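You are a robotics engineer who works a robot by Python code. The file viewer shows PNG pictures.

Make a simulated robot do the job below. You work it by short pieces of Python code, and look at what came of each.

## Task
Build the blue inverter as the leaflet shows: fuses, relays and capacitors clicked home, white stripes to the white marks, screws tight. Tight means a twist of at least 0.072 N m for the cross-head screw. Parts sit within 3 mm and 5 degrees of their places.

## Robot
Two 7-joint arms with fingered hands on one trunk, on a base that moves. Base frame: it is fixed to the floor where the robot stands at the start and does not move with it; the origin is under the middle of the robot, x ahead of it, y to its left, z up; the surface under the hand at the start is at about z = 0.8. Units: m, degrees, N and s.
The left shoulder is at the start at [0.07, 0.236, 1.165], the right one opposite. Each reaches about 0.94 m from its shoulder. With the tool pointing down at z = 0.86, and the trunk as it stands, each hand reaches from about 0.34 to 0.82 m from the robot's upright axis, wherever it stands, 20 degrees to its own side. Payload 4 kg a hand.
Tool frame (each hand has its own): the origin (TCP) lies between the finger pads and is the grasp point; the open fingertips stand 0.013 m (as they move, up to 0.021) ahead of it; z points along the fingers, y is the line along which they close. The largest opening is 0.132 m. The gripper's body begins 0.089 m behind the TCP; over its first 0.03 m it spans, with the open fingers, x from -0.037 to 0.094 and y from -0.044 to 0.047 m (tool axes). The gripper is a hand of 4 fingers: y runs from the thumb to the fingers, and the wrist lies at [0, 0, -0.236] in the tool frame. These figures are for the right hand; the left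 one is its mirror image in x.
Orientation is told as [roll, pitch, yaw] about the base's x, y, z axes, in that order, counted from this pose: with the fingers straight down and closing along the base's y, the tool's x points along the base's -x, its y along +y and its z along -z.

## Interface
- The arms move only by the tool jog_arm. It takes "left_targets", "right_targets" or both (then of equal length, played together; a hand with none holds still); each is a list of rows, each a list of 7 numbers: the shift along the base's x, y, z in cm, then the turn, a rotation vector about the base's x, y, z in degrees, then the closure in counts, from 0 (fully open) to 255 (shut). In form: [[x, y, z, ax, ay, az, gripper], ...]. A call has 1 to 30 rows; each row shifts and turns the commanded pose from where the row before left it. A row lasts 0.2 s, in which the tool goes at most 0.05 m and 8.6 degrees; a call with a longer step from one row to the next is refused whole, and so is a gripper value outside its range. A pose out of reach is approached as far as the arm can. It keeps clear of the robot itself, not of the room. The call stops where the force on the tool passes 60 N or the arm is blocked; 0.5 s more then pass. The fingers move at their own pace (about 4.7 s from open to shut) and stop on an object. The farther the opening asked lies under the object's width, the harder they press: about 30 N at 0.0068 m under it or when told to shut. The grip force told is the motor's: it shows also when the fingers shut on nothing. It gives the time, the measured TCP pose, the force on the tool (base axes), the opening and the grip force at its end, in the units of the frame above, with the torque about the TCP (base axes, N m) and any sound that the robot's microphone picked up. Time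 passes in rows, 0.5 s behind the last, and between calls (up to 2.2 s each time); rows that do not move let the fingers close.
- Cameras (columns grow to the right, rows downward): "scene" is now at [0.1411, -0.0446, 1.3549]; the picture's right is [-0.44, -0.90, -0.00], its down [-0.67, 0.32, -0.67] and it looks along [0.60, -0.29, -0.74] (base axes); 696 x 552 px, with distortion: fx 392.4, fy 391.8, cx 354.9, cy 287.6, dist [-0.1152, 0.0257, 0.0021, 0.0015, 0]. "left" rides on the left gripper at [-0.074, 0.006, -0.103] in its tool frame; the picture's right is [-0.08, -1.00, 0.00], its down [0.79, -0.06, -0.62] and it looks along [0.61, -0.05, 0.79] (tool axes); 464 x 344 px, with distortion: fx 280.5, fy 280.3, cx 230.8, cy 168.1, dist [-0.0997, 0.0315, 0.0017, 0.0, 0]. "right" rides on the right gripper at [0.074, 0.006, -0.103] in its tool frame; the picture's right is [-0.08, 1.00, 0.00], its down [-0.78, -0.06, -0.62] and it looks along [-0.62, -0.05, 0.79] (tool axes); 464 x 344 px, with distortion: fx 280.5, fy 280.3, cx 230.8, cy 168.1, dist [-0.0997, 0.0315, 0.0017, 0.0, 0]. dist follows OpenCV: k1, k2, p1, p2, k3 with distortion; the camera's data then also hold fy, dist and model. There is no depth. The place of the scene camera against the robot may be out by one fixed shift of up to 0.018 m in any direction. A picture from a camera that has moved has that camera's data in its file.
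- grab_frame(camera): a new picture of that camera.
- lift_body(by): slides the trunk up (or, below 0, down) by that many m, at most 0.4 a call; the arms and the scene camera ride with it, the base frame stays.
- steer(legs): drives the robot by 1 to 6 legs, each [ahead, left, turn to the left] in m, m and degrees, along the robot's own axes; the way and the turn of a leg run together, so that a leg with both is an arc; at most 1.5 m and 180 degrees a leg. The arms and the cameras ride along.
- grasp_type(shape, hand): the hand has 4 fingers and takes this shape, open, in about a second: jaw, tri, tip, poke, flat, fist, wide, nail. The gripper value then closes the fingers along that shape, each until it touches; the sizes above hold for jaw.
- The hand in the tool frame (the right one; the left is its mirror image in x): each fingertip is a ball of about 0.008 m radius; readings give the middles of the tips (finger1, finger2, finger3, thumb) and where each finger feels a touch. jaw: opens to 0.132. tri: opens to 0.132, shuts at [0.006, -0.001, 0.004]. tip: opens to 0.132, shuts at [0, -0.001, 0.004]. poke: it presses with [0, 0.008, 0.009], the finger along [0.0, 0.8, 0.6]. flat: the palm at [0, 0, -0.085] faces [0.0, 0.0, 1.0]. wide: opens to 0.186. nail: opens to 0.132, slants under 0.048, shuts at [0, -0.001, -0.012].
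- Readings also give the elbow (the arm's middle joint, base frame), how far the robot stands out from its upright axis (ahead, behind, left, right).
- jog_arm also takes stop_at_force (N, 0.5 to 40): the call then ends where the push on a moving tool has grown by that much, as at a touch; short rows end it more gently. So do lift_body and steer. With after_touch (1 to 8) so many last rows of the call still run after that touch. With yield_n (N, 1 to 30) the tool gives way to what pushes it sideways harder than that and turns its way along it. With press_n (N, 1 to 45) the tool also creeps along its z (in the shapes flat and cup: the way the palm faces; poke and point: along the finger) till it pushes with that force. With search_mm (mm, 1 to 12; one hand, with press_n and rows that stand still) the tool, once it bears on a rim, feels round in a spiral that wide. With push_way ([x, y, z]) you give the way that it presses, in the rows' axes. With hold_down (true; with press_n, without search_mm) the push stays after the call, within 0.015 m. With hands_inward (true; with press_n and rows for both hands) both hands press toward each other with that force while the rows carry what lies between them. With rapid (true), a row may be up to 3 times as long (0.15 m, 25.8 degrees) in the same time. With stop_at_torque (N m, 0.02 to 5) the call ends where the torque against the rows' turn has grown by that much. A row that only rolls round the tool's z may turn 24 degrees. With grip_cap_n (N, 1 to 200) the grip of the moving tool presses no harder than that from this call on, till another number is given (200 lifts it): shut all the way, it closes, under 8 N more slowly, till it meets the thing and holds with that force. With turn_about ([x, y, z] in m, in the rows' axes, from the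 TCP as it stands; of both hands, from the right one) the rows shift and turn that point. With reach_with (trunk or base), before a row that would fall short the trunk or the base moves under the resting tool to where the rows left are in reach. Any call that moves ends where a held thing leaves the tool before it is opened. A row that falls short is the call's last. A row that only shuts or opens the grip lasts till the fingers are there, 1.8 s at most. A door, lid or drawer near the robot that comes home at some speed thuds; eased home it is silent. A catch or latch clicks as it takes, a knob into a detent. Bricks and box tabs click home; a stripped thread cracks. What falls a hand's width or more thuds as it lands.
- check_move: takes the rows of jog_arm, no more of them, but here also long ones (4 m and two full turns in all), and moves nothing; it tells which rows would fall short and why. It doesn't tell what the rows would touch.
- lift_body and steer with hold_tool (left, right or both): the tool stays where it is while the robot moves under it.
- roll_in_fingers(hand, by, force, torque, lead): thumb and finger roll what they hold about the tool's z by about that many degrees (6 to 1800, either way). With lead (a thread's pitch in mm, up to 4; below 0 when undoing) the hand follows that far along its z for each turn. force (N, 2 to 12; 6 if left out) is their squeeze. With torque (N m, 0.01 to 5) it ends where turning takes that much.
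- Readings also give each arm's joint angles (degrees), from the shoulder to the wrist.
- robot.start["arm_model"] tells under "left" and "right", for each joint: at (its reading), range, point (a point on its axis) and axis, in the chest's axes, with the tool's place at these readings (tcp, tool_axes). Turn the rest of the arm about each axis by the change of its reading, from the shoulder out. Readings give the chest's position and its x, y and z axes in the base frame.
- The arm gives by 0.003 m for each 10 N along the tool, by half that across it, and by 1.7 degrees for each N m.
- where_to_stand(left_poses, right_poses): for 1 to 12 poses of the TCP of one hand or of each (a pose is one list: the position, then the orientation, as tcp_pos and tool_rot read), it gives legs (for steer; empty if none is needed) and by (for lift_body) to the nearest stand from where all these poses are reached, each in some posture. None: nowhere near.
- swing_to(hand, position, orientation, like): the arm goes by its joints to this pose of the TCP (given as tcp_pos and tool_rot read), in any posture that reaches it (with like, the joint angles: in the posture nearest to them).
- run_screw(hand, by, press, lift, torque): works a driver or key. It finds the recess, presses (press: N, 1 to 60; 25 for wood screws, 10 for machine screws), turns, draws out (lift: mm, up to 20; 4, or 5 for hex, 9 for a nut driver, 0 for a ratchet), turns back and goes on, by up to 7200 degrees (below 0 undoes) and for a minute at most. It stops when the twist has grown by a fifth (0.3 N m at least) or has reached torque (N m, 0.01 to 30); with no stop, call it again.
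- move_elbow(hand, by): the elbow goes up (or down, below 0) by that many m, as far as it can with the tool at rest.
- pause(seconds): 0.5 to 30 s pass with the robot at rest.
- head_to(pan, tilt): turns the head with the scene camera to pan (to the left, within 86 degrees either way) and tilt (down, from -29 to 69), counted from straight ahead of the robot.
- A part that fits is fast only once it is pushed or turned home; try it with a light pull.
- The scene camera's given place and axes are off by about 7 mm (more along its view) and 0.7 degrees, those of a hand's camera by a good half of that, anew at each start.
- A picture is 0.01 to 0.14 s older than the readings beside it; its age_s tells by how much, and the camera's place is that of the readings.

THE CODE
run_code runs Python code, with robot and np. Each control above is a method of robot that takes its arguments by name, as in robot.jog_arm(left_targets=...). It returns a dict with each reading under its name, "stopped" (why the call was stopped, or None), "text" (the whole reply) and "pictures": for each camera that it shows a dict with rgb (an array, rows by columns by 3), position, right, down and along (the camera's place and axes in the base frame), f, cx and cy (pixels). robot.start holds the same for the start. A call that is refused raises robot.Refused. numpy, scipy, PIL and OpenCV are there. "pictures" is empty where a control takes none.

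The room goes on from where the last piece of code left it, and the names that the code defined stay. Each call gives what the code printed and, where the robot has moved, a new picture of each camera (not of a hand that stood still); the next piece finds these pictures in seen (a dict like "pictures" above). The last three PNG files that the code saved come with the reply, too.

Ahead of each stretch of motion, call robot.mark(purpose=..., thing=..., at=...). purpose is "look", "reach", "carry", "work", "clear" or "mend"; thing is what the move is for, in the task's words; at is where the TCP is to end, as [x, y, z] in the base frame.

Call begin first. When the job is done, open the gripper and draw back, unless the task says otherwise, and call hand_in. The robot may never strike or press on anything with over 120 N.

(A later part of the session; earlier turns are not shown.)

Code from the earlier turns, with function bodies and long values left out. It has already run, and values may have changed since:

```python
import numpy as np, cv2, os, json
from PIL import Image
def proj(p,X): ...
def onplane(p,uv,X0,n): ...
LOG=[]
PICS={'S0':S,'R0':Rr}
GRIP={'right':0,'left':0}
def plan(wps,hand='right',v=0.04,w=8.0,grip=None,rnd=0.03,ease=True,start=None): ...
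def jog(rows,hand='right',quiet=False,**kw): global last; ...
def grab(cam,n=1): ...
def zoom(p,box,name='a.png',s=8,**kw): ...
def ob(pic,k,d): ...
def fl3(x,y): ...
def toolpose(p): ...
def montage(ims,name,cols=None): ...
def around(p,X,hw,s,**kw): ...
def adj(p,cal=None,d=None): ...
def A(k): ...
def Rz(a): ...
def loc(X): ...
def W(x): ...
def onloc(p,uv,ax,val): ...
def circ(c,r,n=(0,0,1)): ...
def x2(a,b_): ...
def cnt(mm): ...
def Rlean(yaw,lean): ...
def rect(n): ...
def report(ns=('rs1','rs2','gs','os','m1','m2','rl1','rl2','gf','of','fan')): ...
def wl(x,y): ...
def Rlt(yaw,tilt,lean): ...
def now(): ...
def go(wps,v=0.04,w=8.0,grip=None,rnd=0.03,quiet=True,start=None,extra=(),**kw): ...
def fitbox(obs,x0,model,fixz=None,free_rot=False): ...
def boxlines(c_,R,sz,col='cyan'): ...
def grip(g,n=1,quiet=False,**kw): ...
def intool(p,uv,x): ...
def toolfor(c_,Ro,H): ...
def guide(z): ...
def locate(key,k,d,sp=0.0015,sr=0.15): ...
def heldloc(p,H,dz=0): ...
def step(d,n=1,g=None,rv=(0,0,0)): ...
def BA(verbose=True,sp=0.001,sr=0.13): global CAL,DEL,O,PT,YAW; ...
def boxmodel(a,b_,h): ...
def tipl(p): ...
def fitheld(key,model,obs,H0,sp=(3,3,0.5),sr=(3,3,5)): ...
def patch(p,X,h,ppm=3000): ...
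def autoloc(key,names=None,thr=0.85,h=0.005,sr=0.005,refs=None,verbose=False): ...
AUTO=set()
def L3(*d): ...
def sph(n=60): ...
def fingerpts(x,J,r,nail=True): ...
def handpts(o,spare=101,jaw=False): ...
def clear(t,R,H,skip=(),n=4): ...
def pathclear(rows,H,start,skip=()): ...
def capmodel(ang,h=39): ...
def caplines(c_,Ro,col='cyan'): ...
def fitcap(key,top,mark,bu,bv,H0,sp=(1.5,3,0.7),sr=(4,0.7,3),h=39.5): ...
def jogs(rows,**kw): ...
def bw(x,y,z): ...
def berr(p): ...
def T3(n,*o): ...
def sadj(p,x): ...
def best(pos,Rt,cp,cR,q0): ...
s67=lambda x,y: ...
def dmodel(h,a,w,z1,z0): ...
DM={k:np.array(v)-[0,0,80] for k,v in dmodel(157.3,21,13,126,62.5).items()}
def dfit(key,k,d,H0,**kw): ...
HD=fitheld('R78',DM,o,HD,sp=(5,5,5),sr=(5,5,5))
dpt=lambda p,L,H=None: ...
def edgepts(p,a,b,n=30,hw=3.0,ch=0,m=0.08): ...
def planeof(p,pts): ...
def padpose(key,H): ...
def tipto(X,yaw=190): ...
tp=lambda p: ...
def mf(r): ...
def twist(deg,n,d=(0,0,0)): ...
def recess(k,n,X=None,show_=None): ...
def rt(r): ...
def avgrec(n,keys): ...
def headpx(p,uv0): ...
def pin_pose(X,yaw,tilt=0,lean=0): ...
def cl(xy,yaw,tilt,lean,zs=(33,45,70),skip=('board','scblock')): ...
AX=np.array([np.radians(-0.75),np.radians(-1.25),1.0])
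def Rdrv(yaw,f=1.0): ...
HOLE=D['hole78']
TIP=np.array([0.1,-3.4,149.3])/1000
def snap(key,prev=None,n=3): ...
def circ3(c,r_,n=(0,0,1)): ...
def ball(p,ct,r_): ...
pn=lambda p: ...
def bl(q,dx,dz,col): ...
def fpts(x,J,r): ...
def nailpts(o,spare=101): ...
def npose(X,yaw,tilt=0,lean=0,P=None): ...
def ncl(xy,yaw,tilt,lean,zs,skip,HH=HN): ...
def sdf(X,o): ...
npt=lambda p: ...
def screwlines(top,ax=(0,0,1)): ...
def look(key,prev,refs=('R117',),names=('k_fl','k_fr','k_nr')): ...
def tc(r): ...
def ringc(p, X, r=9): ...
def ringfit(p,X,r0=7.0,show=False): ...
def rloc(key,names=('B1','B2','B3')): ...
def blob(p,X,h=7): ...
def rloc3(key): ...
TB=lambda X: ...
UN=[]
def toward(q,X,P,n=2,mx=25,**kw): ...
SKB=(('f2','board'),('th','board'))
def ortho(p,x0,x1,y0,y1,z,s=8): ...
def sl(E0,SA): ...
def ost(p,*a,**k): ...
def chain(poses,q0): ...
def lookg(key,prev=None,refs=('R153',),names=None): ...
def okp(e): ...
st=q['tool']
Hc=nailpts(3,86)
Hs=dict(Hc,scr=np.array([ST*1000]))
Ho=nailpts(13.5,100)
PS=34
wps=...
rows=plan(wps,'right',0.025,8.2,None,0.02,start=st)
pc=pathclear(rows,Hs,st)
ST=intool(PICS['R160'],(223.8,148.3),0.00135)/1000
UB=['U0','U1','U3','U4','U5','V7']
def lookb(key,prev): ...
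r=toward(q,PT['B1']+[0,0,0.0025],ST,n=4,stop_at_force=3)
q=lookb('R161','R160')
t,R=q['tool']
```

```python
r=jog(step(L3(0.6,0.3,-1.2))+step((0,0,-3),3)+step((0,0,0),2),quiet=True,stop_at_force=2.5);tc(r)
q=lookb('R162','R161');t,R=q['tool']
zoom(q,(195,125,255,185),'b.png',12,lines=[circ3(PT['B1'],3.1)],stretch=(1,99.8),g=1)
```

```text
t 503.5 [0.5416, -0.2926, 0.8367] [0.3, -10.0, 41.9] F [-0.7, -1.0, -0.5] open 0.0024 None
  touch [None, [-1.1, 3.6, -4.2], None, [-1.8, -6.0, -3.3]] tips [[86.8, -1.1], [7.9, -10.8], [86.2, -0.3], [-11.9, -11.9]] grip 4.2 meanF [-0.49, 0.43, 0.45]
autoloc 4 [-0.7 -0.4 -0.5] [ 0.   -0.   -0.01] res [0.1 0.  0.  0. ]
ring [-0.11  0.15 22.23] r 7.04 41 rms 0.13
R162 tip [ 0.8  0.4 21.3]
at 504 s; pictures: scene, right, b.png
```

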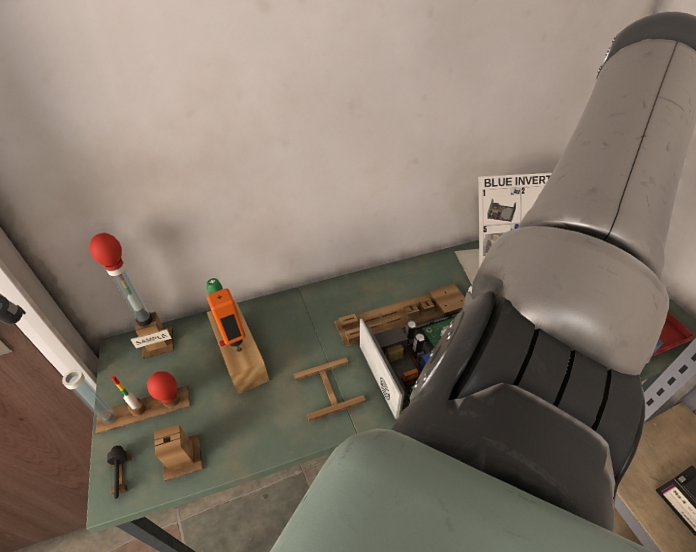

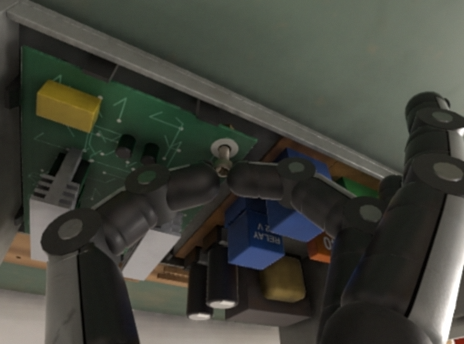

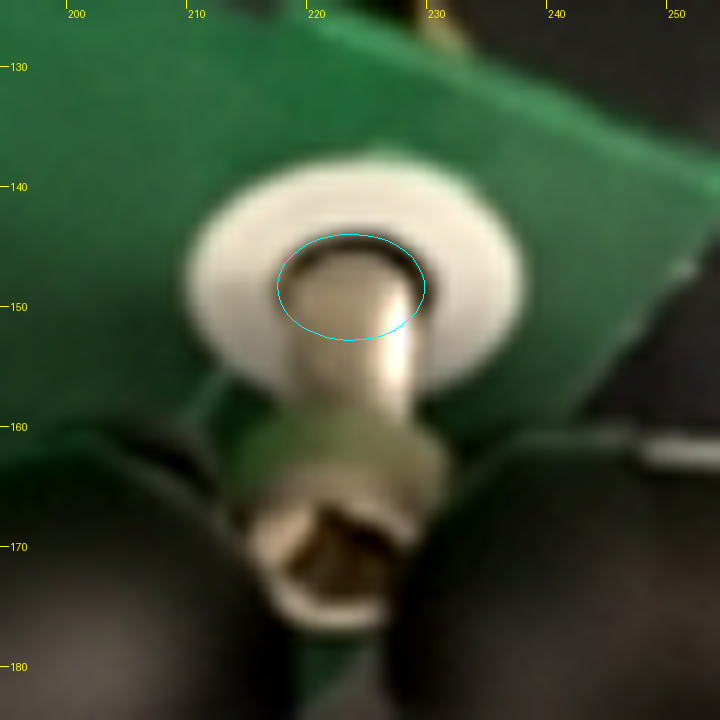

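```python
r=jog(step(L3(-0.8,-0.3,-0.2))+step((0,0,-2.4),3)+step((0,0,0),3),quiet=True,stop_at_force=2.5);tc(r)
q=lookb('R163','R162');t,R=q['tool']
zoom(q,(195,125,255,185),'b.png',12,lines=[circ3(PT['B1'],3.1)],stretch=(1,99.8),g=1)
```

```text
t 505.1 [0.5424, -0.2927, 0.8341] [0.3, -10.0, 41.9] F [-0.7, 0.5, 0.2] open 0.0024 None
  touch [None, [-0.3, 3.0, -4.3], None, [-1.1, -5.2, -2.5]] tips [[86.8, -1.1], [7.9, -10.8], [86.2, -0.3], [-11.9, -11.9]] grip 4.5 meanF [-0.51, 0.07, 0.0]
autoloc 4 [-0.5 -0.2 -0.4] [0.   0.   0.01] res [0.1 0.  0.1 0. ]
ring [-0.06  0.14 22.23] r 7.05 40 rms 0.14
R163 tip [ 0.7 -0.1 19.2]
at 505 s; pictures: scene, b.png
```

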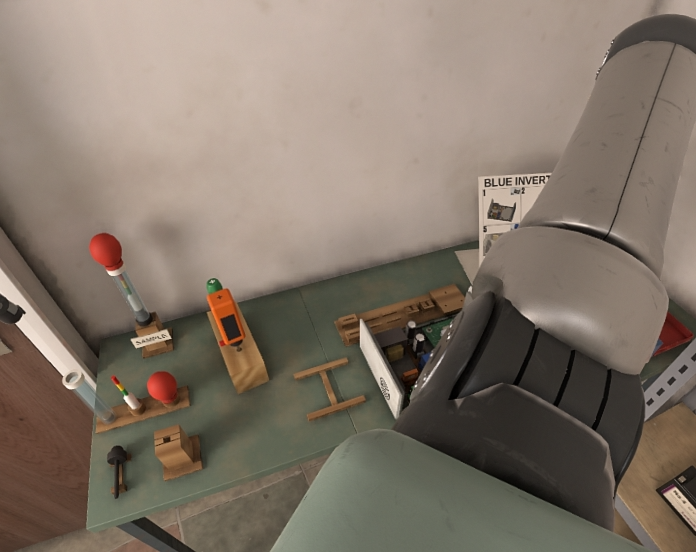

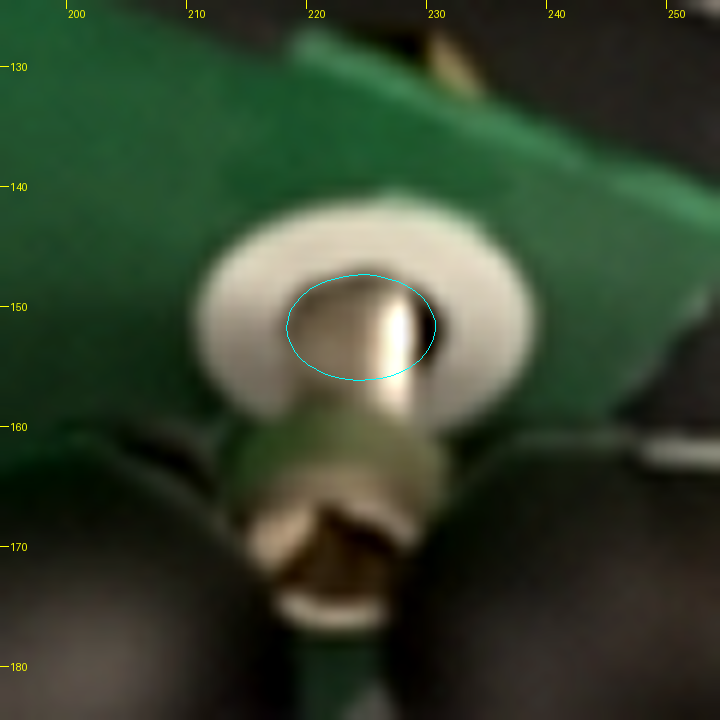

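```python
r=jog(step(L3(-0.6,0.3,-0.6))+step((0,0,-3),3)+step((0,0,0),3),quiet=True,stop_at_force=2.5);tc(r)
q=lookb('R164','R163');t,R=q['tool']
zoom(q,(195,125,255,185),'a.png',10,lines=[circ3(PT['B1'],3.1)],stretch=(1,99.8),g=1)
if r['stopped'] is None and np.linalg.norm(r['right_mean force'])<1.5 and loc(t+R@ST)[2]<17:
    robot.mark(purpose='clear',thing='cross-head screw in near-left hole',at=[float(x) for x in t+[0,0,0.1]])
    r=grip(cnt(14),1,quiet=True);tc(r)
    q=lookb('R165','R164');zoom(q,(195,125,255,185),'b.png',10,stretch=(1,99.8),g=1)
```

```text
t 506.7 [0.5412, -0.2912, 0.8317] [0.3, -10.0, 41.9] F [0.4, -0.4, -0.1] open 0.0024 None
  touch [None, [-1.4, 3.3, -4.2], None, [-1.9, -6.4, -4.0]] tips [[86.8, -1.1], [7.9, -10.8], [86.2, -0.3], [-11.9, -11.9]] grip 3.9 meanF [-0.14, -0.18, 0.14]
autoloc 3 [-1.  -0.4 -0.8] [ 0.01  0.   -0.01] res [0.1 0.1 0. ]
ring [-0.37  0.08 22.23] r 6.91 33 rms 0.48
R164 tip [ 0.2  0.1 15.9]
t 508.2 [0.5412, -0.2912, 0.8318] [0.3, -10.0, 41.9] F [0.7, -0.1, -1.0] open 0.0139 None
  touch [] tips [[100.5, -10.5], [15.7, -11.5], [99.0, -9.1], [-16.4, -11.6]] grip 0.1 meanF [0.22, 0.17, -0.01]
autoloc 3 [-1.  -0.4 -1. ] [ 0.02  0.   -0.02] res [0.1 0.1 0. ]
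ring [-0.1   0.17 22.23] r 7.04 38 rms 0.25
R165 tip [ 0.3  0.1 15.9]
at 508 s; pictures: scene, right, a.png, b.png
```

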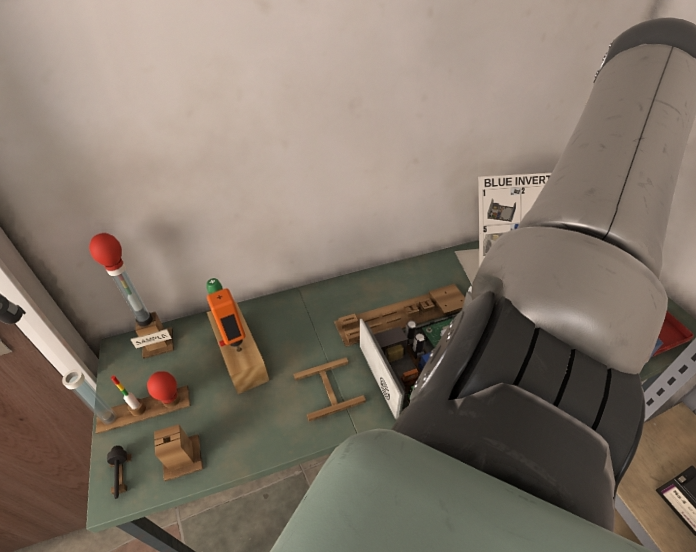

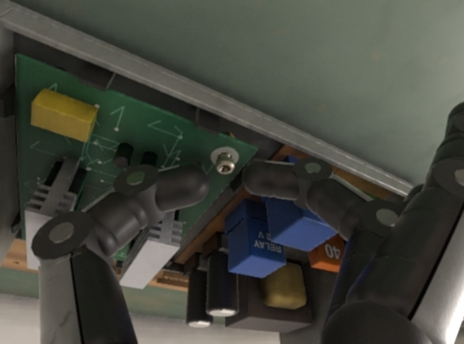

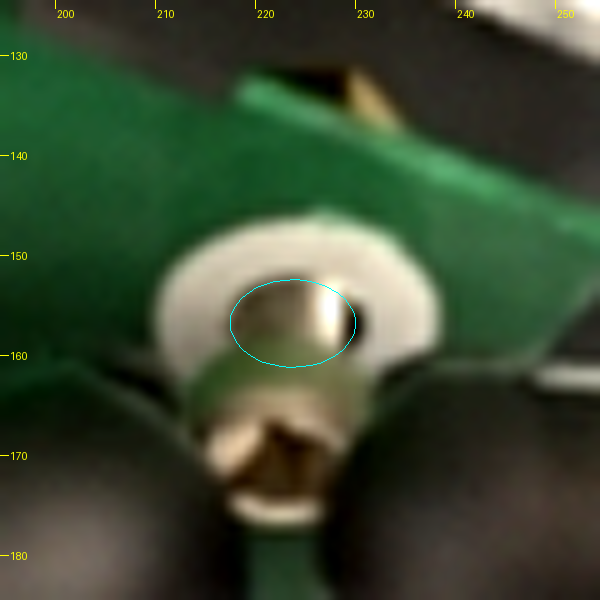

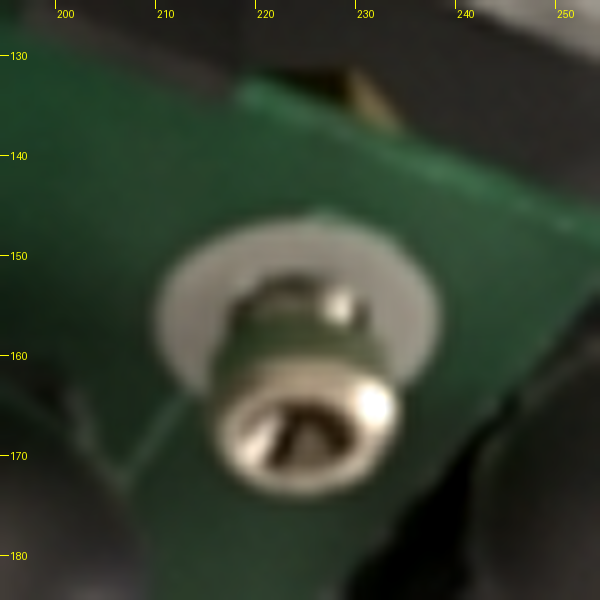

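```python
print('head top',loc(onplane(q,(225.0,167.8),PT['B1'],q['tool'][1][:,0]*[1,1,0])).round(1))
print(DM,HD,HOLE,TIP,AX)
for r_ in LOG:
    if 305<r_['time']<385:
        print(r_['time'],r_['right_shape'],r_['right_tcp_pos'],r_['right_tool_rot'],'op',r_['right_opening'],'g',r_['right_grip_force'],'F',r_['right_force'],'j7',r_['right_joint angles'][6],(r_['stopped'] or '')[:150])
print([(k,np.round(PICS[k]['position'],3).tolist()) for k in PICS if k.startswith('R') and 84<=int(''.join(c for c in k if c.isdigit()) or 0)<=113])
```

```text
head top [-0.3  0.4 29.5]
{'top': array([ 0. ,  0. , 77.3]), 'f_tl': array([21, 13, 46]), 'f_tr': array([ 21, -13,  46]), 'f_bl': array([ 21. ,  13. , -17.5]), 'f_br': array([ 21. , -13. , -17.5]), 'n_tl': array([-21,  13,  46]), 'n_tr': array([-21, -13,  46]), 'n_bl': array([-21. ,  13. , -17.5]), 'n_br': array([-21. , -13. , -17.5])} (array([ 0.0014, -0.0006,  0.0047]), array([[ 1.    ,  0.0015, -0.0062],
       [ 0.0015, -0.9999,  0.0123],
       [-0.0062, -0.0123, -0.9999]])) [0.6802 0.1432 0.8663] [ 0.0001 -0.0034  0.1493] [-0.0131 -0.0218  1.    ]
321.5 jaw [0.7487, -0.3435, 0.962] [1.2, 1.2, 123.9] op 0.0352 g 30.1 F [0.3, 0.3, -1.2] j7 -93.8 stopped in row 7 (right hand): the force on the tool changed by as much as was asked; the commanded pose now lies on the row's line, as far along as t
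323.1 jaw [0.7494, -0.3458, 0.9818] [1.2, 1.3, 123.9] op 0.0352 g 29.8 F [-0.1, 0.0, -2.5] j7 -94.3 
324.3 jaw [0.7471, -0.3464, 0.9648] [1.2, 1.2, 123.9] op 0.0352 g 29.9 F [-0.4, -0.5, -3.1] j7 -93.9 
326.0 jaw [0.7484, -0.3449, 0.9628] [1.2, 1.2, 123.9] op 0.0352 g 29.8 F [-0.7, 0.4, -2.4] j7 -93.6 
327.9 jaw [0.7483, -0.3437, 0.9609] [1.2, 1.3, 123.9] op 0.0352 g 29.4 F [1.0, 0.3, -1.8] j7 -93.5 
329.2 jaw [0.748, -0.344, 0.9607] [1.2, 1.3, 123.9] op 0.0352 g 30.0 F [-0.6, -0.6, 0.7] j7 -93.6 
331.1 jaw [0.7485, -0.3446, 0.9612] [1.0, 1.4, 156.9] op 0.0352 g 29.9 F [0.2, -1.3, 0.6] j7 -122.0 
333.0 jaw [0.7484, -0.3464, 0.9604] [1.0, 1.3, -170.0] op 0.0352 g 29.9 F [0.4, 0.8, 0.0] j7 -151.8 
335.1 jaw [0.7478, -0.3463, 0.9684] [1.1, 1.4, -170.1] op 0.0352 g 29.6 F [1.0, 0.6, -3.3] j7 -151.7 
337.0 jaw [0.7483, -0.3444, 0.9668] [1.1, 1.3, 145.2] op 0.0349 g 30.1 F [0.3, 0.2, -3.4] j7 -112.7 
339.5 jaw [0.7482, -0.3445, 0.9616] [1.1, 1.3, 145.2] op 0.0349 g 30.4 F [0.6, -0.5, 0.6] j7 -112.7 
340.9 jaw [0.7493, -0.3449, 0.9606] [1.0, 1.3, 144.8] op 0.0349 g 30.2 F [-0.3, 0.6, 5.4] j7 -112.4 
342.2 jaw [0.749, -0.3448, 0.9598] [1.0, 1.4, 144.8] op 0.0352 g 29.6 F [-0.8, -0.2, 6.8] j7 -112.3 
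345.8 jaw [0.749, -0.3449, 0.9595] [1.0, 1.5, 145.0] op 0.0355 g 30.2 F [-0.9, -0.4, 10.3] j7 -112.4 
347.2 jaw [0.75, -0.347, 0.9597] [1.0, 1.3, 144.9] op 0.0355 g 29.9 F [0.4, 0.2, 6.8] j7 -112.5 
352.7 jaw [0.7479, -0.3448, 0.969] [1.0, 1.1, 144.8] op 0.0352 g 30.3 F [-1.0, -0.4, -3.2] j7 -112.1 
355.6 jaw [0.7474, -0.3425, 0.9602] [1.0, 1.5, 122.4] op 0.0352 g 29.5 F [-1.4, 0.9, 2.8] j7 -91.6 
357.5 jaw [0.7486, -0.3447, 0.9695] [1.1, 1.4, 122.5] op 0.035 g 29.9 F [0.7, -0.2, -3.5] j7 -92.0 
360.8 jaw [0.7471, -0.3455, 0.9607] [1.2, 1.4, 167.4] op 0.035 g 30.1 F [-0.5, 0.1, 2.5] j7 -131.7 
362.5 jaw [0.7477, -0.3446, 0.9705] [1.2, 1.4, 167.4] op 0.035 g 29.9 F [-0.2, -0.4, -3.1] j7 -131.6 
365.2 jaw [0.7462, -0.3483, 0.9609] [1.4, 1.5, -170.1] op 0.035 g 30.1 F [-0.8, 0.6, 2.0] j7 -151.7 
367.1 jaw [0.7476, -0.3467, 0.9694] [1.4, 1.3, -170.1] op 0.035 g 30.5 F [0.5, 0.1, -3.0] j7 -151.8 
369.6 jaw [0.7497, -0.3575, 0.9571] [1.5, 1.5, -170.1] op 0.0341 g 30.2 F [0.1, -0.4, 1.3] j7 -152.5 
375.3 jaw [0.6794, 0.1437, 1.0256] [1.0, 0.5, 16.2] op 0.0344 g 30.7 F [0.5, 0.4, -3.9] j7 74.7 
376.6 jaw [0.6834, 0.1421, 1.0065] [1.0, 0.6, 16.2] op 0.0344 g 30.0 F [0.6, 0.4, -3.8] j7 74.6 
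380.6 jaw [0.6814, 0.1436, 0.9515] [1.1, 0.5, 16.2] op 0.0345 g 30.3 F [-0.1, -0.2, -1.9] j7 75.6 stopped in row 17 (right hand): the force on the tool changed by as much as was asked; the commanded pose now lies on the row's line, as far along as 
382.1 jaw [0.6818, 0.1439, 0.9511] [1.1, 0.5, 16.2] op 0.0676 g 0.0 F [-0.4, 0.8, -0.5] j7 75.6 
383.8 jaw [0.6824, 0.1447, 1.0665] [1.1, 0.5, 16.2] op 0.0678 g 0.0 F [-0.3, 0.2, -0.1] j7 73.6 
[('R84', [0.784, -0.407, 1.072]), ('R85', [0.784, -0.406, 1.068]), ('R86', [0.784, -0.404, 1.065]), ('R87', [0.784, -0.405, 1.065]), ('R88', [0.81, -0.376, 1.066]), ('R89', [0.819, -0.338, 1.065]), ('R90', [0.819, -0.338, 1.074]), ('R91', [0.803, -0.387, 1.073]), ('R92', [0.804, -0.389, 1.066]), ('R93', [0.804, -0.39, 1.067]), ('R94', [0.805, -0.39, 1.065]), ('R95', [0.802, -0.39, 1.075]), ('R96', [0.782, -0.405, 1.066]), ('R97', [0.782, -0.406, 1.075]), ('R98', [0.816, -0.364, 1.066]), ('R99', [0.815, -0.364, 1.075]), ('R100', [0.817, -0.338, 1.066]), ('R101', [0.817, -0.338, 1.076]), ('R102', [0.82, -0.348, 1.063]), ('R103', [0.607, 0.127, 1.129]), ('R104', [0.61, 0.126, 1.11]), ('R105', [0.61, 0.126, 1.054]), ('R106', [0.61, 0.128, 1.171]), ('R107', [0.78, -0.283, 0.944]), ('R108', [0.778, -0.28, 0.931]), ('R109', [0.778, -0.282, 0.931]), ('R110', [0.779, -0.282, 0.93]), ('R111', [0.782, -0.28, 0.932]), ('R112', [0.782, -0.28, 0.97]), ('R113', [0.811, -0.297, 0.918])]
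at 508 s; pictures: none, as the robot has not moved
```

```python
for r_ in LOG:
    if 280<r_['time']<322:
        print(r_['time'],r_['right_shape'],r_['right_tcp_pos'],r_['right_tool_rot'],'op',r_['right_opening'],'g',r_['right_grip_force'],'F',r_['right_force'],'j7',r_['right_joint angles'][6],(r_['stopped'] or '')[:50])
print([(k,np.round(PICS[k]['position'],3).tolist()) for k in PICS if k.startswith('R') and 73<=int(''.join(c for c in k if c.isdigit()) or 0)<=84])
print([r_['text'][-600:] for r_ in LOG if abs(r_['time']-352.7)<0.05])
montage([Image.fromarray(PICS[k]['rgb']) for k in ('R75','R76','R77','R84','R103','R106')],'a.png',3)
PICS['S20']=grab('scene',8);zoom(PICS['S20'],(180,265,290,400),'b.png',7)
```

```text
321.5 jaw [0.7487, -0.3435, 0.962] [1.2, 1.2, 123.9] op 0.0352 g 30.1 F [0.3, 0.3, -1.2] j7 -93.8 stopped in row 7 (right hand): the force on the to
[('R73', [0.68, -0.281, 1.097]), ('R74', [0.72, -0.167, 1.099]), ('R75', [0.751, 0.164, 1.174]), ('R76', [0.755, 0.155, 1.074]), ('R77', [0.754, 0.156, 1.055]), ('R78', [0.753, 0.156, 1.137]), ('R79', [0.822, -0.341, 1.078]), ('R80', [0.821, -0.338, 1.071]), ('R81', [0.784, -0.406, 1.066]), ('R82', [0.785, -0.406, 1.065]), ('R83', [0.784, -0.406, 1.089]), ('R84', [0.784, -0.407, 1.072])]
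[", -0.027, 0.0022]]\nright_touch: [[0.0199, 0.0204, 0.0045], [0.0004, 0.021, 0.0049], [-0.0195, 0.0171, 0.0051], [0.0001, -0.0209, 0.0034]]\nright_joint angles: [22.0, 113.4, -62.5, 82.8, -54.1, 24.3, -112.1]\nright_elbow: [0.48, -0.3468, 1.4134]\nright joints allow a turn about the tool's z of: [300.0, -120.0]\ntrunk travel left (down, up): [-0.785, 0.155]\nrobot x, y, heading: [0.0262, 0.0012, 48.5]\nstands out: [0.583, 0.288, 0.294, 0.863]\nchest position: [0.0336, -0.0022, 1.3046]\nchest axes: [[0.6649, 0.7469, -0.0024], [-0.7469, 0.6649, 0.0032], [0.004, -0.0003, 1.0]]\nhead pan, tilt: [-60.9, 43.9]"]
at 508 s; pictures: a.png, b.png
```

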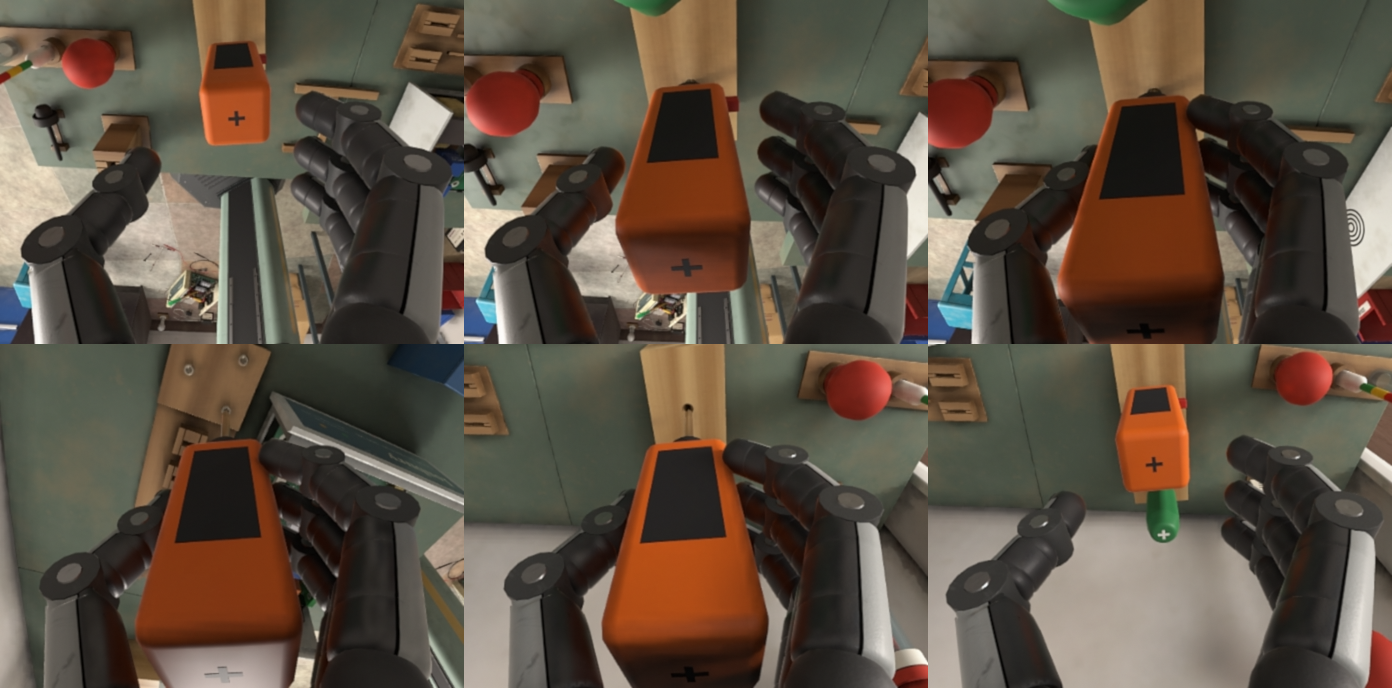

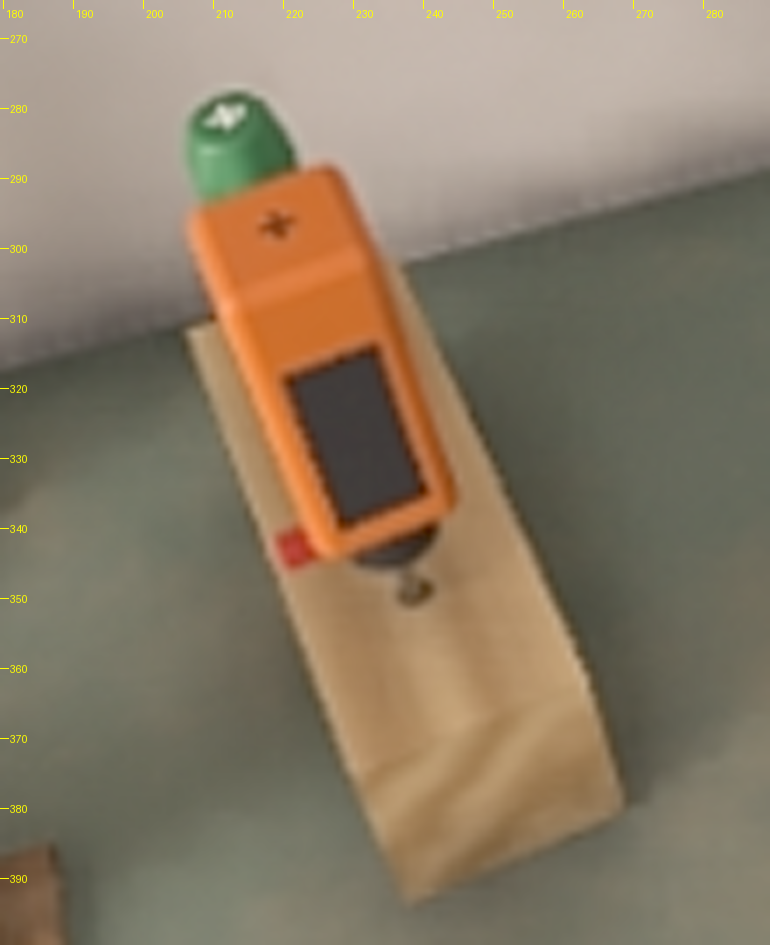

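```python
st=A('R165')['tool'];Ho=nailpts(14,101)
hv=(np.array([0.6815,0.1440,1.062]),Rlt(16,0,0))
wps=[(st[0]+[0,0,0.07],None),(st[0]+[0.01,0.04,0.17],Rlt(38,0,5)),(np.array([0.65,0.04,1.07]),Rlt(18,0,0)),hv]
rows=plan(wps,'right',0.04,7,None,0.03,start=st);pc=pathclear(rows,Ho,st);print(len(rows),pc)
tt=st[0]+np.cumsum(np.array(rows)[:,:3],0)/100;print(tt.round(3)[-9:])
assert pc[0][0]>5
robot.mark(purpose='reach',thing='electric screwdriver',at=[0.6815,0.144,0.951])
r=jog(rows,quiet=True)
r=robot.grasp_type(shape='jaw',hand='right');GRIP['right']=0;last=r
q=snap('R166',None,6);zoom(q,(150,20,310,200),'a.png',5);zoom(A('R106'),(150,20,310,200),'b.png',5)
```

```text
18 [(7.1, 'th', 'hsl', 0), (34.5, 'th', 'hsl', 1), (49.9, 'f3', 'lpanel', 2), (66.0, 'f3', 'lpanel', 3)]
[[ 0.604 -0.094  1.038]
 [ 0.616 -0.059  1.046]
 [ 0.627 -0.025  1.055]
 [ 0.639  0.009  1.063]
 [ 0.651  0.043  1.068]
 [ 0.662  0.079  1.067]
 [ 0.672  0.114  1.064]
 [ 0.679  0.135  1.063]
 [ 0.682  0.144  1.062]]
t 512.2 [0.6835, 0.1433, 1.0601] [-0.2, 0.0, 16.0] F [-0.5, -0.3, -0.2] open 0.014 None
at 513 s; pictures: scene, right, a.png, b.png
```

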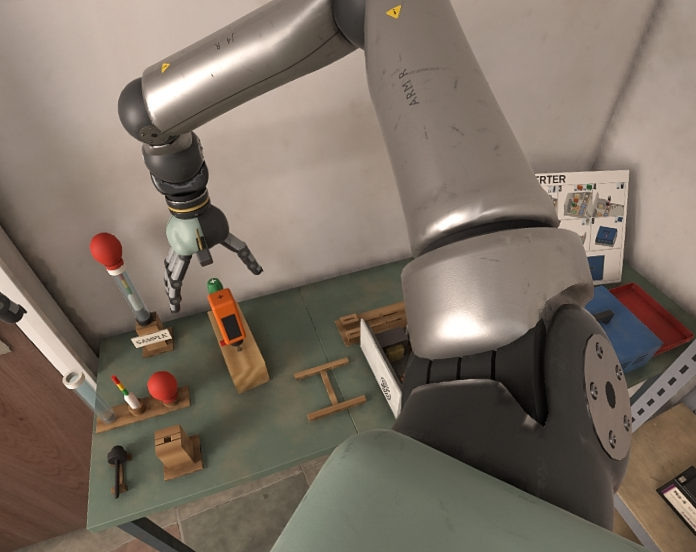

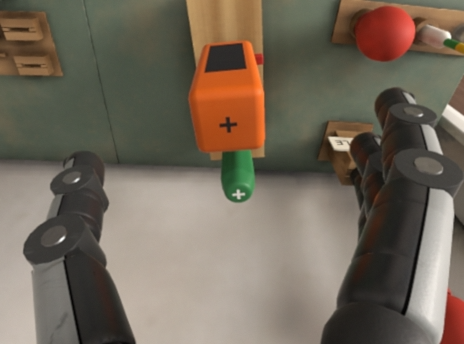

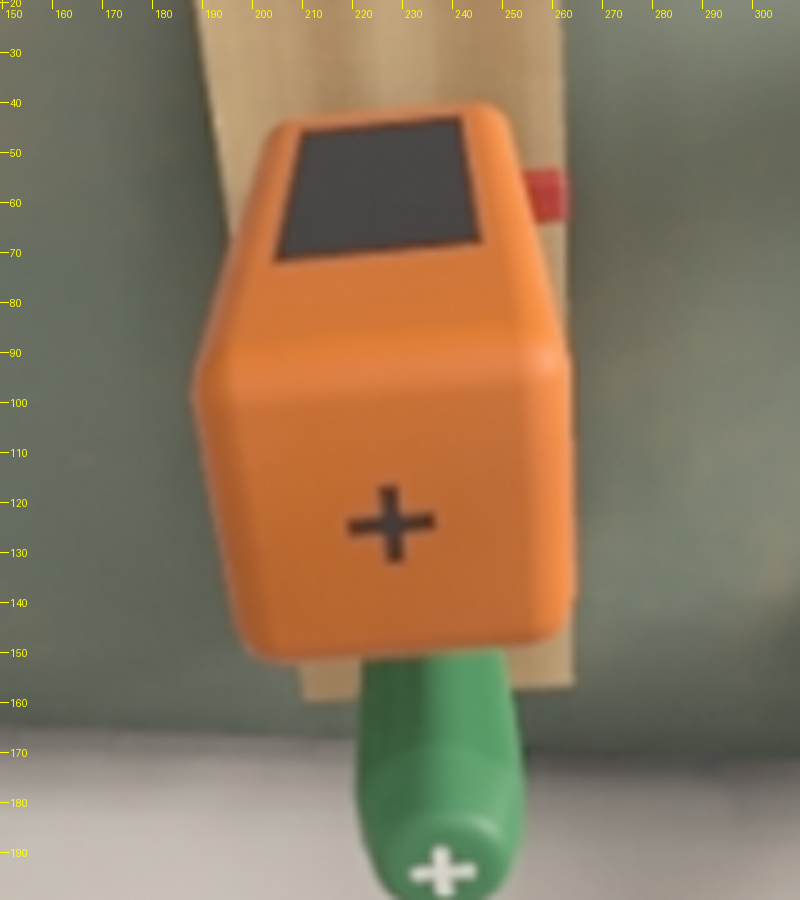

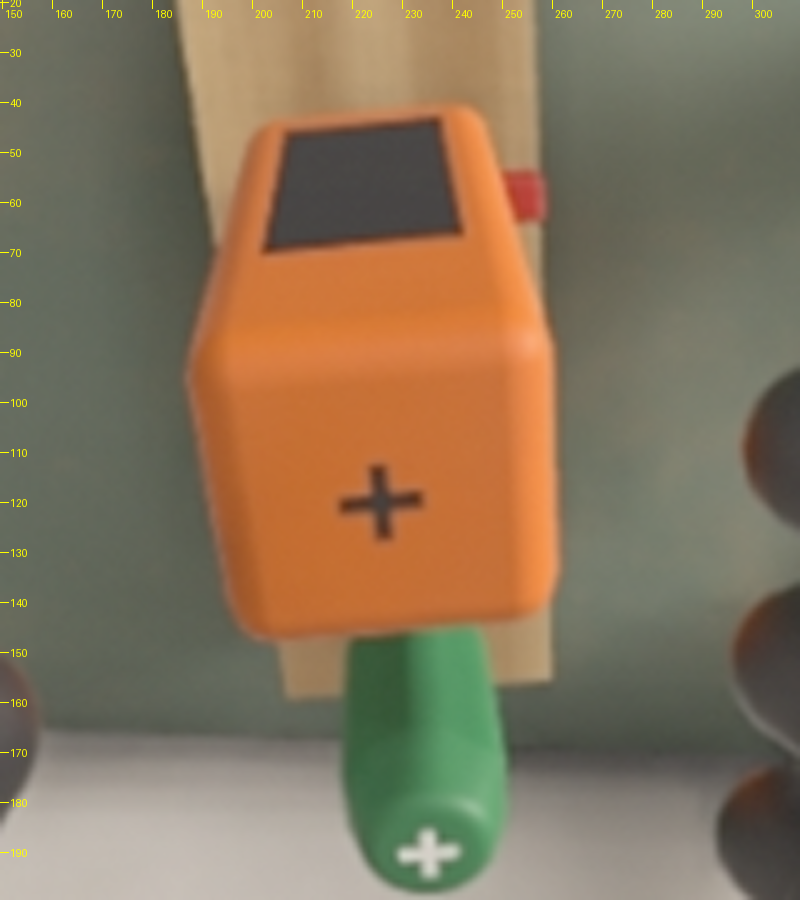

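```python
H0=(HD[0]+[0,0,0.109],np.diag([1,-1,-1.]))
H=dfit('R166','a',dict(top=(392,524),f_tl=(273,263),f_tr=(483,241),f_bl=(301,130),f_br=(461,116)),H0)
t,R=q['tool'];C=t+R@H[0];print(C,R@H[1][:,2],t+R@(H[0]+H[1]@np.array([0,0,-0.08])))
```

```text
held fit [ 1.6  1.1  0.3  0.5  0.  -0.3] res [ 0.2 -0.  -0.1 -0.3 -0.2  0.3 -0.   0.1  0.1 -0.1]
in tool [  3.    0.5 114. ] axis [ 0.   -0.51] roll -0.3
[0.6783 0.143  0.9464] [-0.0037  0.0098  0.9999] [0.6786 0.1423 0.8664]
at 513 s; pictures: none, as the robot has not moved
```

```python
Rg=Rlt(16,-0.4,0);HG_=np.array([0.001,-0.0008,0.0047]);tg=(C-Rg@HG_,Rg)
r=go([tg],v=0.018,grip=cnt(60),start=q['tool'],grip_cap_n=200)
q=snap('R167','R166',4);t,R=q['tool'];print((R.T@(C-t)*1000).round(1))
zoom(q,(130,60,320,344),'a.png',3,pts=[t+R@(HG_+H0[1]@DM[k]/1000) for k in ('top','f_tl','f_tr','f_bl','f_br')])
```

```text
t 515.4 [0.6812, 0.1449, 0.9527] [-0.2, 0.1, 16.0] F [0.1, -0.1, -0.5] open 0.0603 None
[ 1.5 -1.8  6.4]
at 515 s; pictures: scene, right, a.png
```

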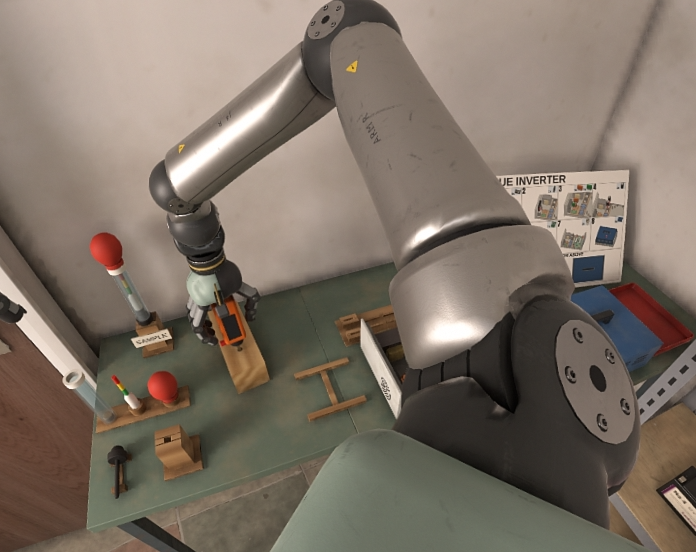

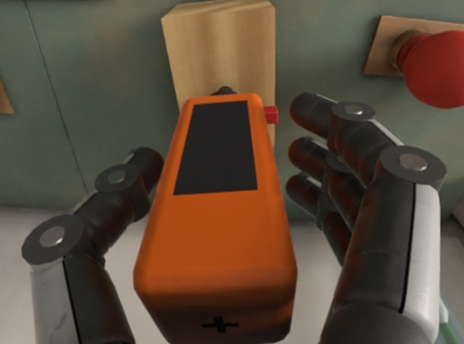

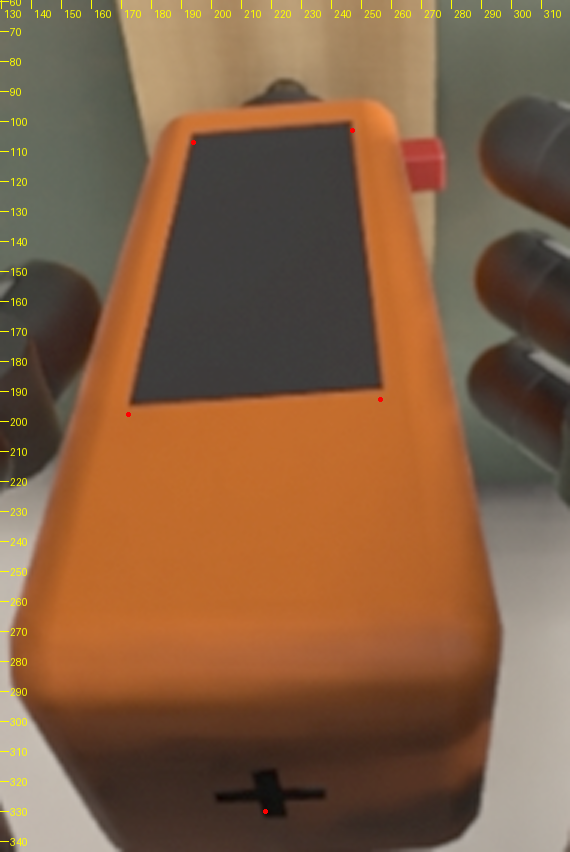

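```python
r=grip(255,2,quiet=True,grip_cap_n=200);tc(r)
PICK=np.array(r['right_tcp_pos'])
if r['right_grip_force']>20:
    robot.mark(purpose='carry',thing='electric screwdriver to far-left screw',at=[float(x) for x in tipto(W((136.7,0,35)),90)[0]])
    r=jog(step((0,0,4))+step((0,0,10))+step((0,0,60),3)+step((0,0,8)),quiet=True);tc(r)
    q=snap('R168',None,8);zoom(q,(195,40,255,110),'a.png',10);zoom(A('R103'),(195,40,255,110),'b.png',10);zoom(q,(130,60,320,344),'c.png',3,pts=[q['tool'][0]+q['tool'][1]@(HD[0]+HD[1]@DM[k]/1000) for k in ('top','f_tl','f_tr','f_bl','f_br')])
```

```text
t 517.4 [0.6811, 0.1449, 0.9524] [-0.1, 0.1, 16.0] F [-0.5, 0.4, 0.3] open 0.0362 None
  touch [[18.9, 18.7, 5.4], [0.3, 19.0, 4.8], [-18.3, 16.4, 4.9], [0.7, -23.0, 3.4]] tips [[22.4, 4.9], [25.2, 5.6], [21.4, 5.3], [-29.2, 3.3]] grip 20.8 meanF [-0.2, 0.12, 0.06]
t 519.1 [0.6814, 0.1441, 1.0338] [-0.2, 0.1, 16.0] F [0.2, 0.7, -3.0] open 0.0356 None
  touch [[18.6, 19.7, 5.8], [0.2, 19.1, 5.1], [-18.6, 17.2, 4.9], [-0.2, -22.7, 3.0]] tips [[22.4, 4.9], [25.2, 5.6], [21.4, 5.3], [-29.2, 3.3]] grip 30.5 meanF None
at 519 s; pictures: scene, right, a.png, b.png, c.png
```

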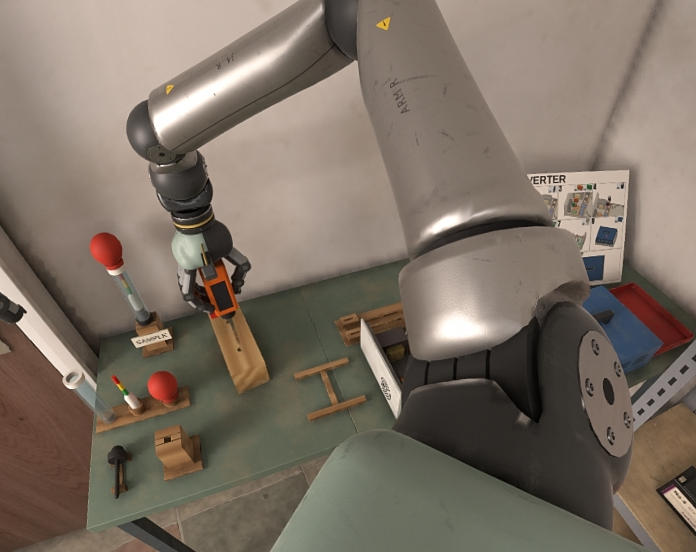

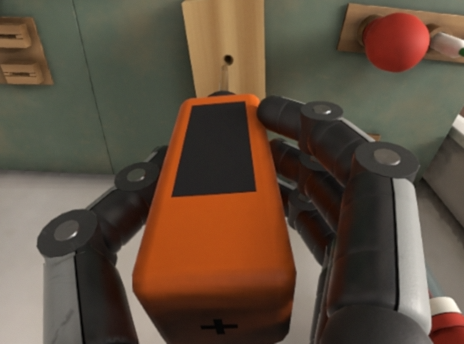

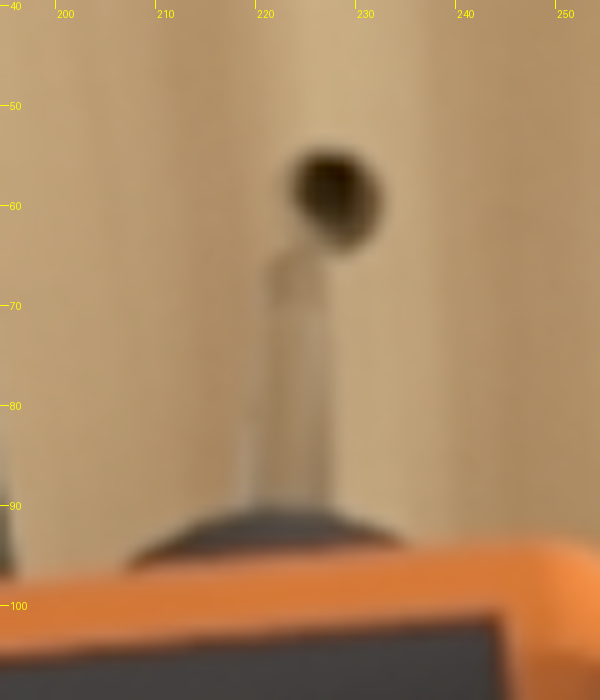

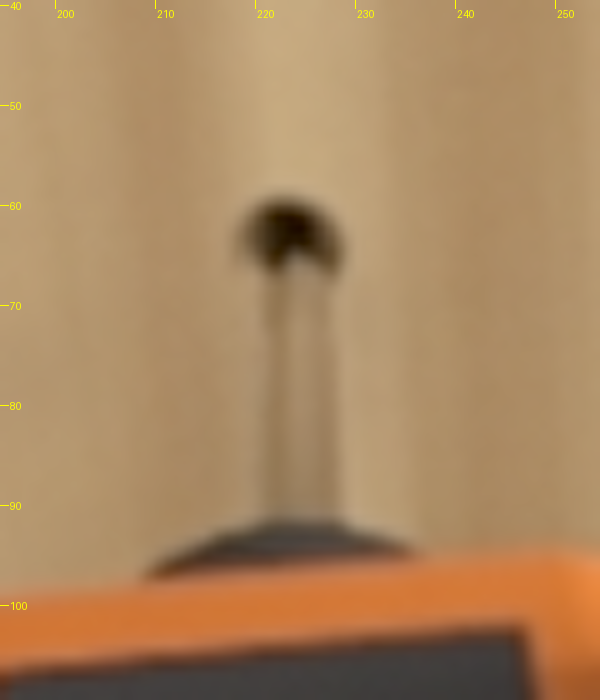

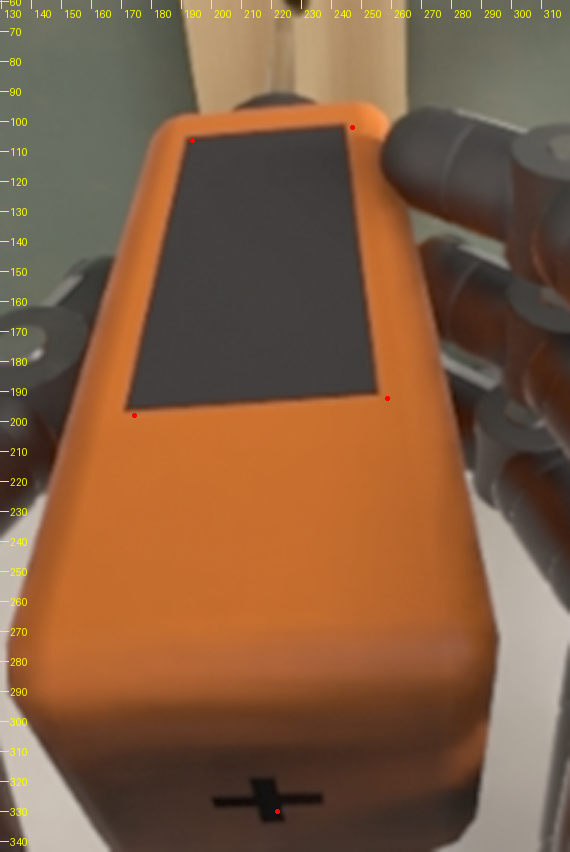

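```python
def hfit(key,H0):
    c,vp=padpose(key,H0);print(key,'vp',vp.round(2))
    H=fitheld(key,DM,{'f_'+n:uv for n,uv in c.items()},H0,sp=(5,5,5),sr=(5,5,5));print('  in tool',(H[0]*1000).round(1),'axis',np.degrees(-H[1][:2,2]).round(2),'tip',((H[0]+H[1]@[0,0,-0.1446])*1000).round(1));return H
for k in ('R84','R95','R103'): hfit(k,HD)
HD2=hfit('R168',HD)
def tipz(key,uv,z):
    p=adj(PICS[key]);t,R=p['tool'];return R.T@(onplane(p,uv,t+R[:,2]*z,R[:,2])-t)
print(tipz('R168',(224.6,66.8),0.1493)*1000,tipz('R168',(224.0,65.8),0.1498)*1000)
```

```text
R84 vp [-0.77 -0.95]
held fit [ 0.8  0.4 -1.8  0.2 -0.5 -0.1] res [ 0.1  0.  -0.1 -0.1  0.3  0.1 -0.3 -0. ]
  in tool [ 2.2 -0.3  3. ] axis [-0.14 -0.86] tip [  1.8  -2.4 147.5]
R95 vp [-0.71 -1.24]
held fit [ 0.8  0.6 -1.9  0.5 -0.5 -0. ] res [ 0.1  0.1 -0.1 -0.1  0.2  0.1 -0.2 -0.1]
  in tool [ 2.2 -0.1  2.9] axis [-0.19 -1.18] tip [  1.7  -3.1 147.4]
R103 vp [-0.54 -1.33]
held fit [ 0.8  0.4 -1.5  0.6 -0.3  0.1] res [ 0.1  0.1 -0.1 -0.1  0.3  0.1 -0.2 -0.1]
  in tool [ 2.1 -0.3  3.3] axis [ 0.07 -1.26] tip [  2.3  -3.5 147.8]
R168 vp [-0.24 -0.87]
held fit [ 0.9 -0.9 -0.3  0.1  0.1 -0. ] res [ 0.1  0.  -0.1 -0.   0.3  0.  -0.3  0. ]
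  in tool [ 2.2 -1.6  4.5] axis [ 0.41 -0.77] tip [  3.3  -3.5 149.1]
[ -0.1756  -3.3984 149.3   ] [  0.6229  -3.876  149.8   ]
at 519 s; pictures: none, as the robot has not moved
```

```python
TIP=np.array([0.5,-3.8,150.9])/1000;AX=np.array([np.radians(-0.2),np.radians(-0.9),1])
HDr=dict(bit=np.array([[0,-3,z] for z in np.linspace(67,151,22)])+0.,body=np.array([[x,y,z] for x in(-21,21) for y in (-21,29) for z in (30,50)]+[[x,y,67] for x in(-13,13) for y in (-13,13)]))
st=q['tool']
wps=[tipto(tp(q)+[0,-0.02,0.035],20),tipto(W((150,150,128)),60),tipto(W((137,10,112)),88),tipto(W((136.7,0,80)),90),tipto(W((136.7,0,39)),90)]
rows=plan(wps,'right',0.035,8,None,0.02,start=st);pc=pathclear(rows,HDr,st);print(len(rows),pc)
assert pc[0][0]>10
r=jog(rows,quiet=True)
q=snap('R169',None,8);zoom(q,(195,35,255,100),'a.png',12,pts=[tp(q)],lines=[circ3(PT['B2'],7.05)]);zoom(q,(0,0,464,344),'b.png',2,pts=[PT[k] for k in ('B1','B2','B3')])
```

```text
17 [(16.6, 'bit', 'board', 16), (24.8, 'bit', 'board', 15), (28.7, 'bit', 'lpanel', 8), (35.6, 'bit', 'hsl', 14)]
t 523.0 [0.6745, -0.2697, 0.9884] [0.9, 0.3, 89.7] F [0.6, 0.3, -2.4] open 0.0356 None
at 523 s; pictures: scene, right, a.png, b.png
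```

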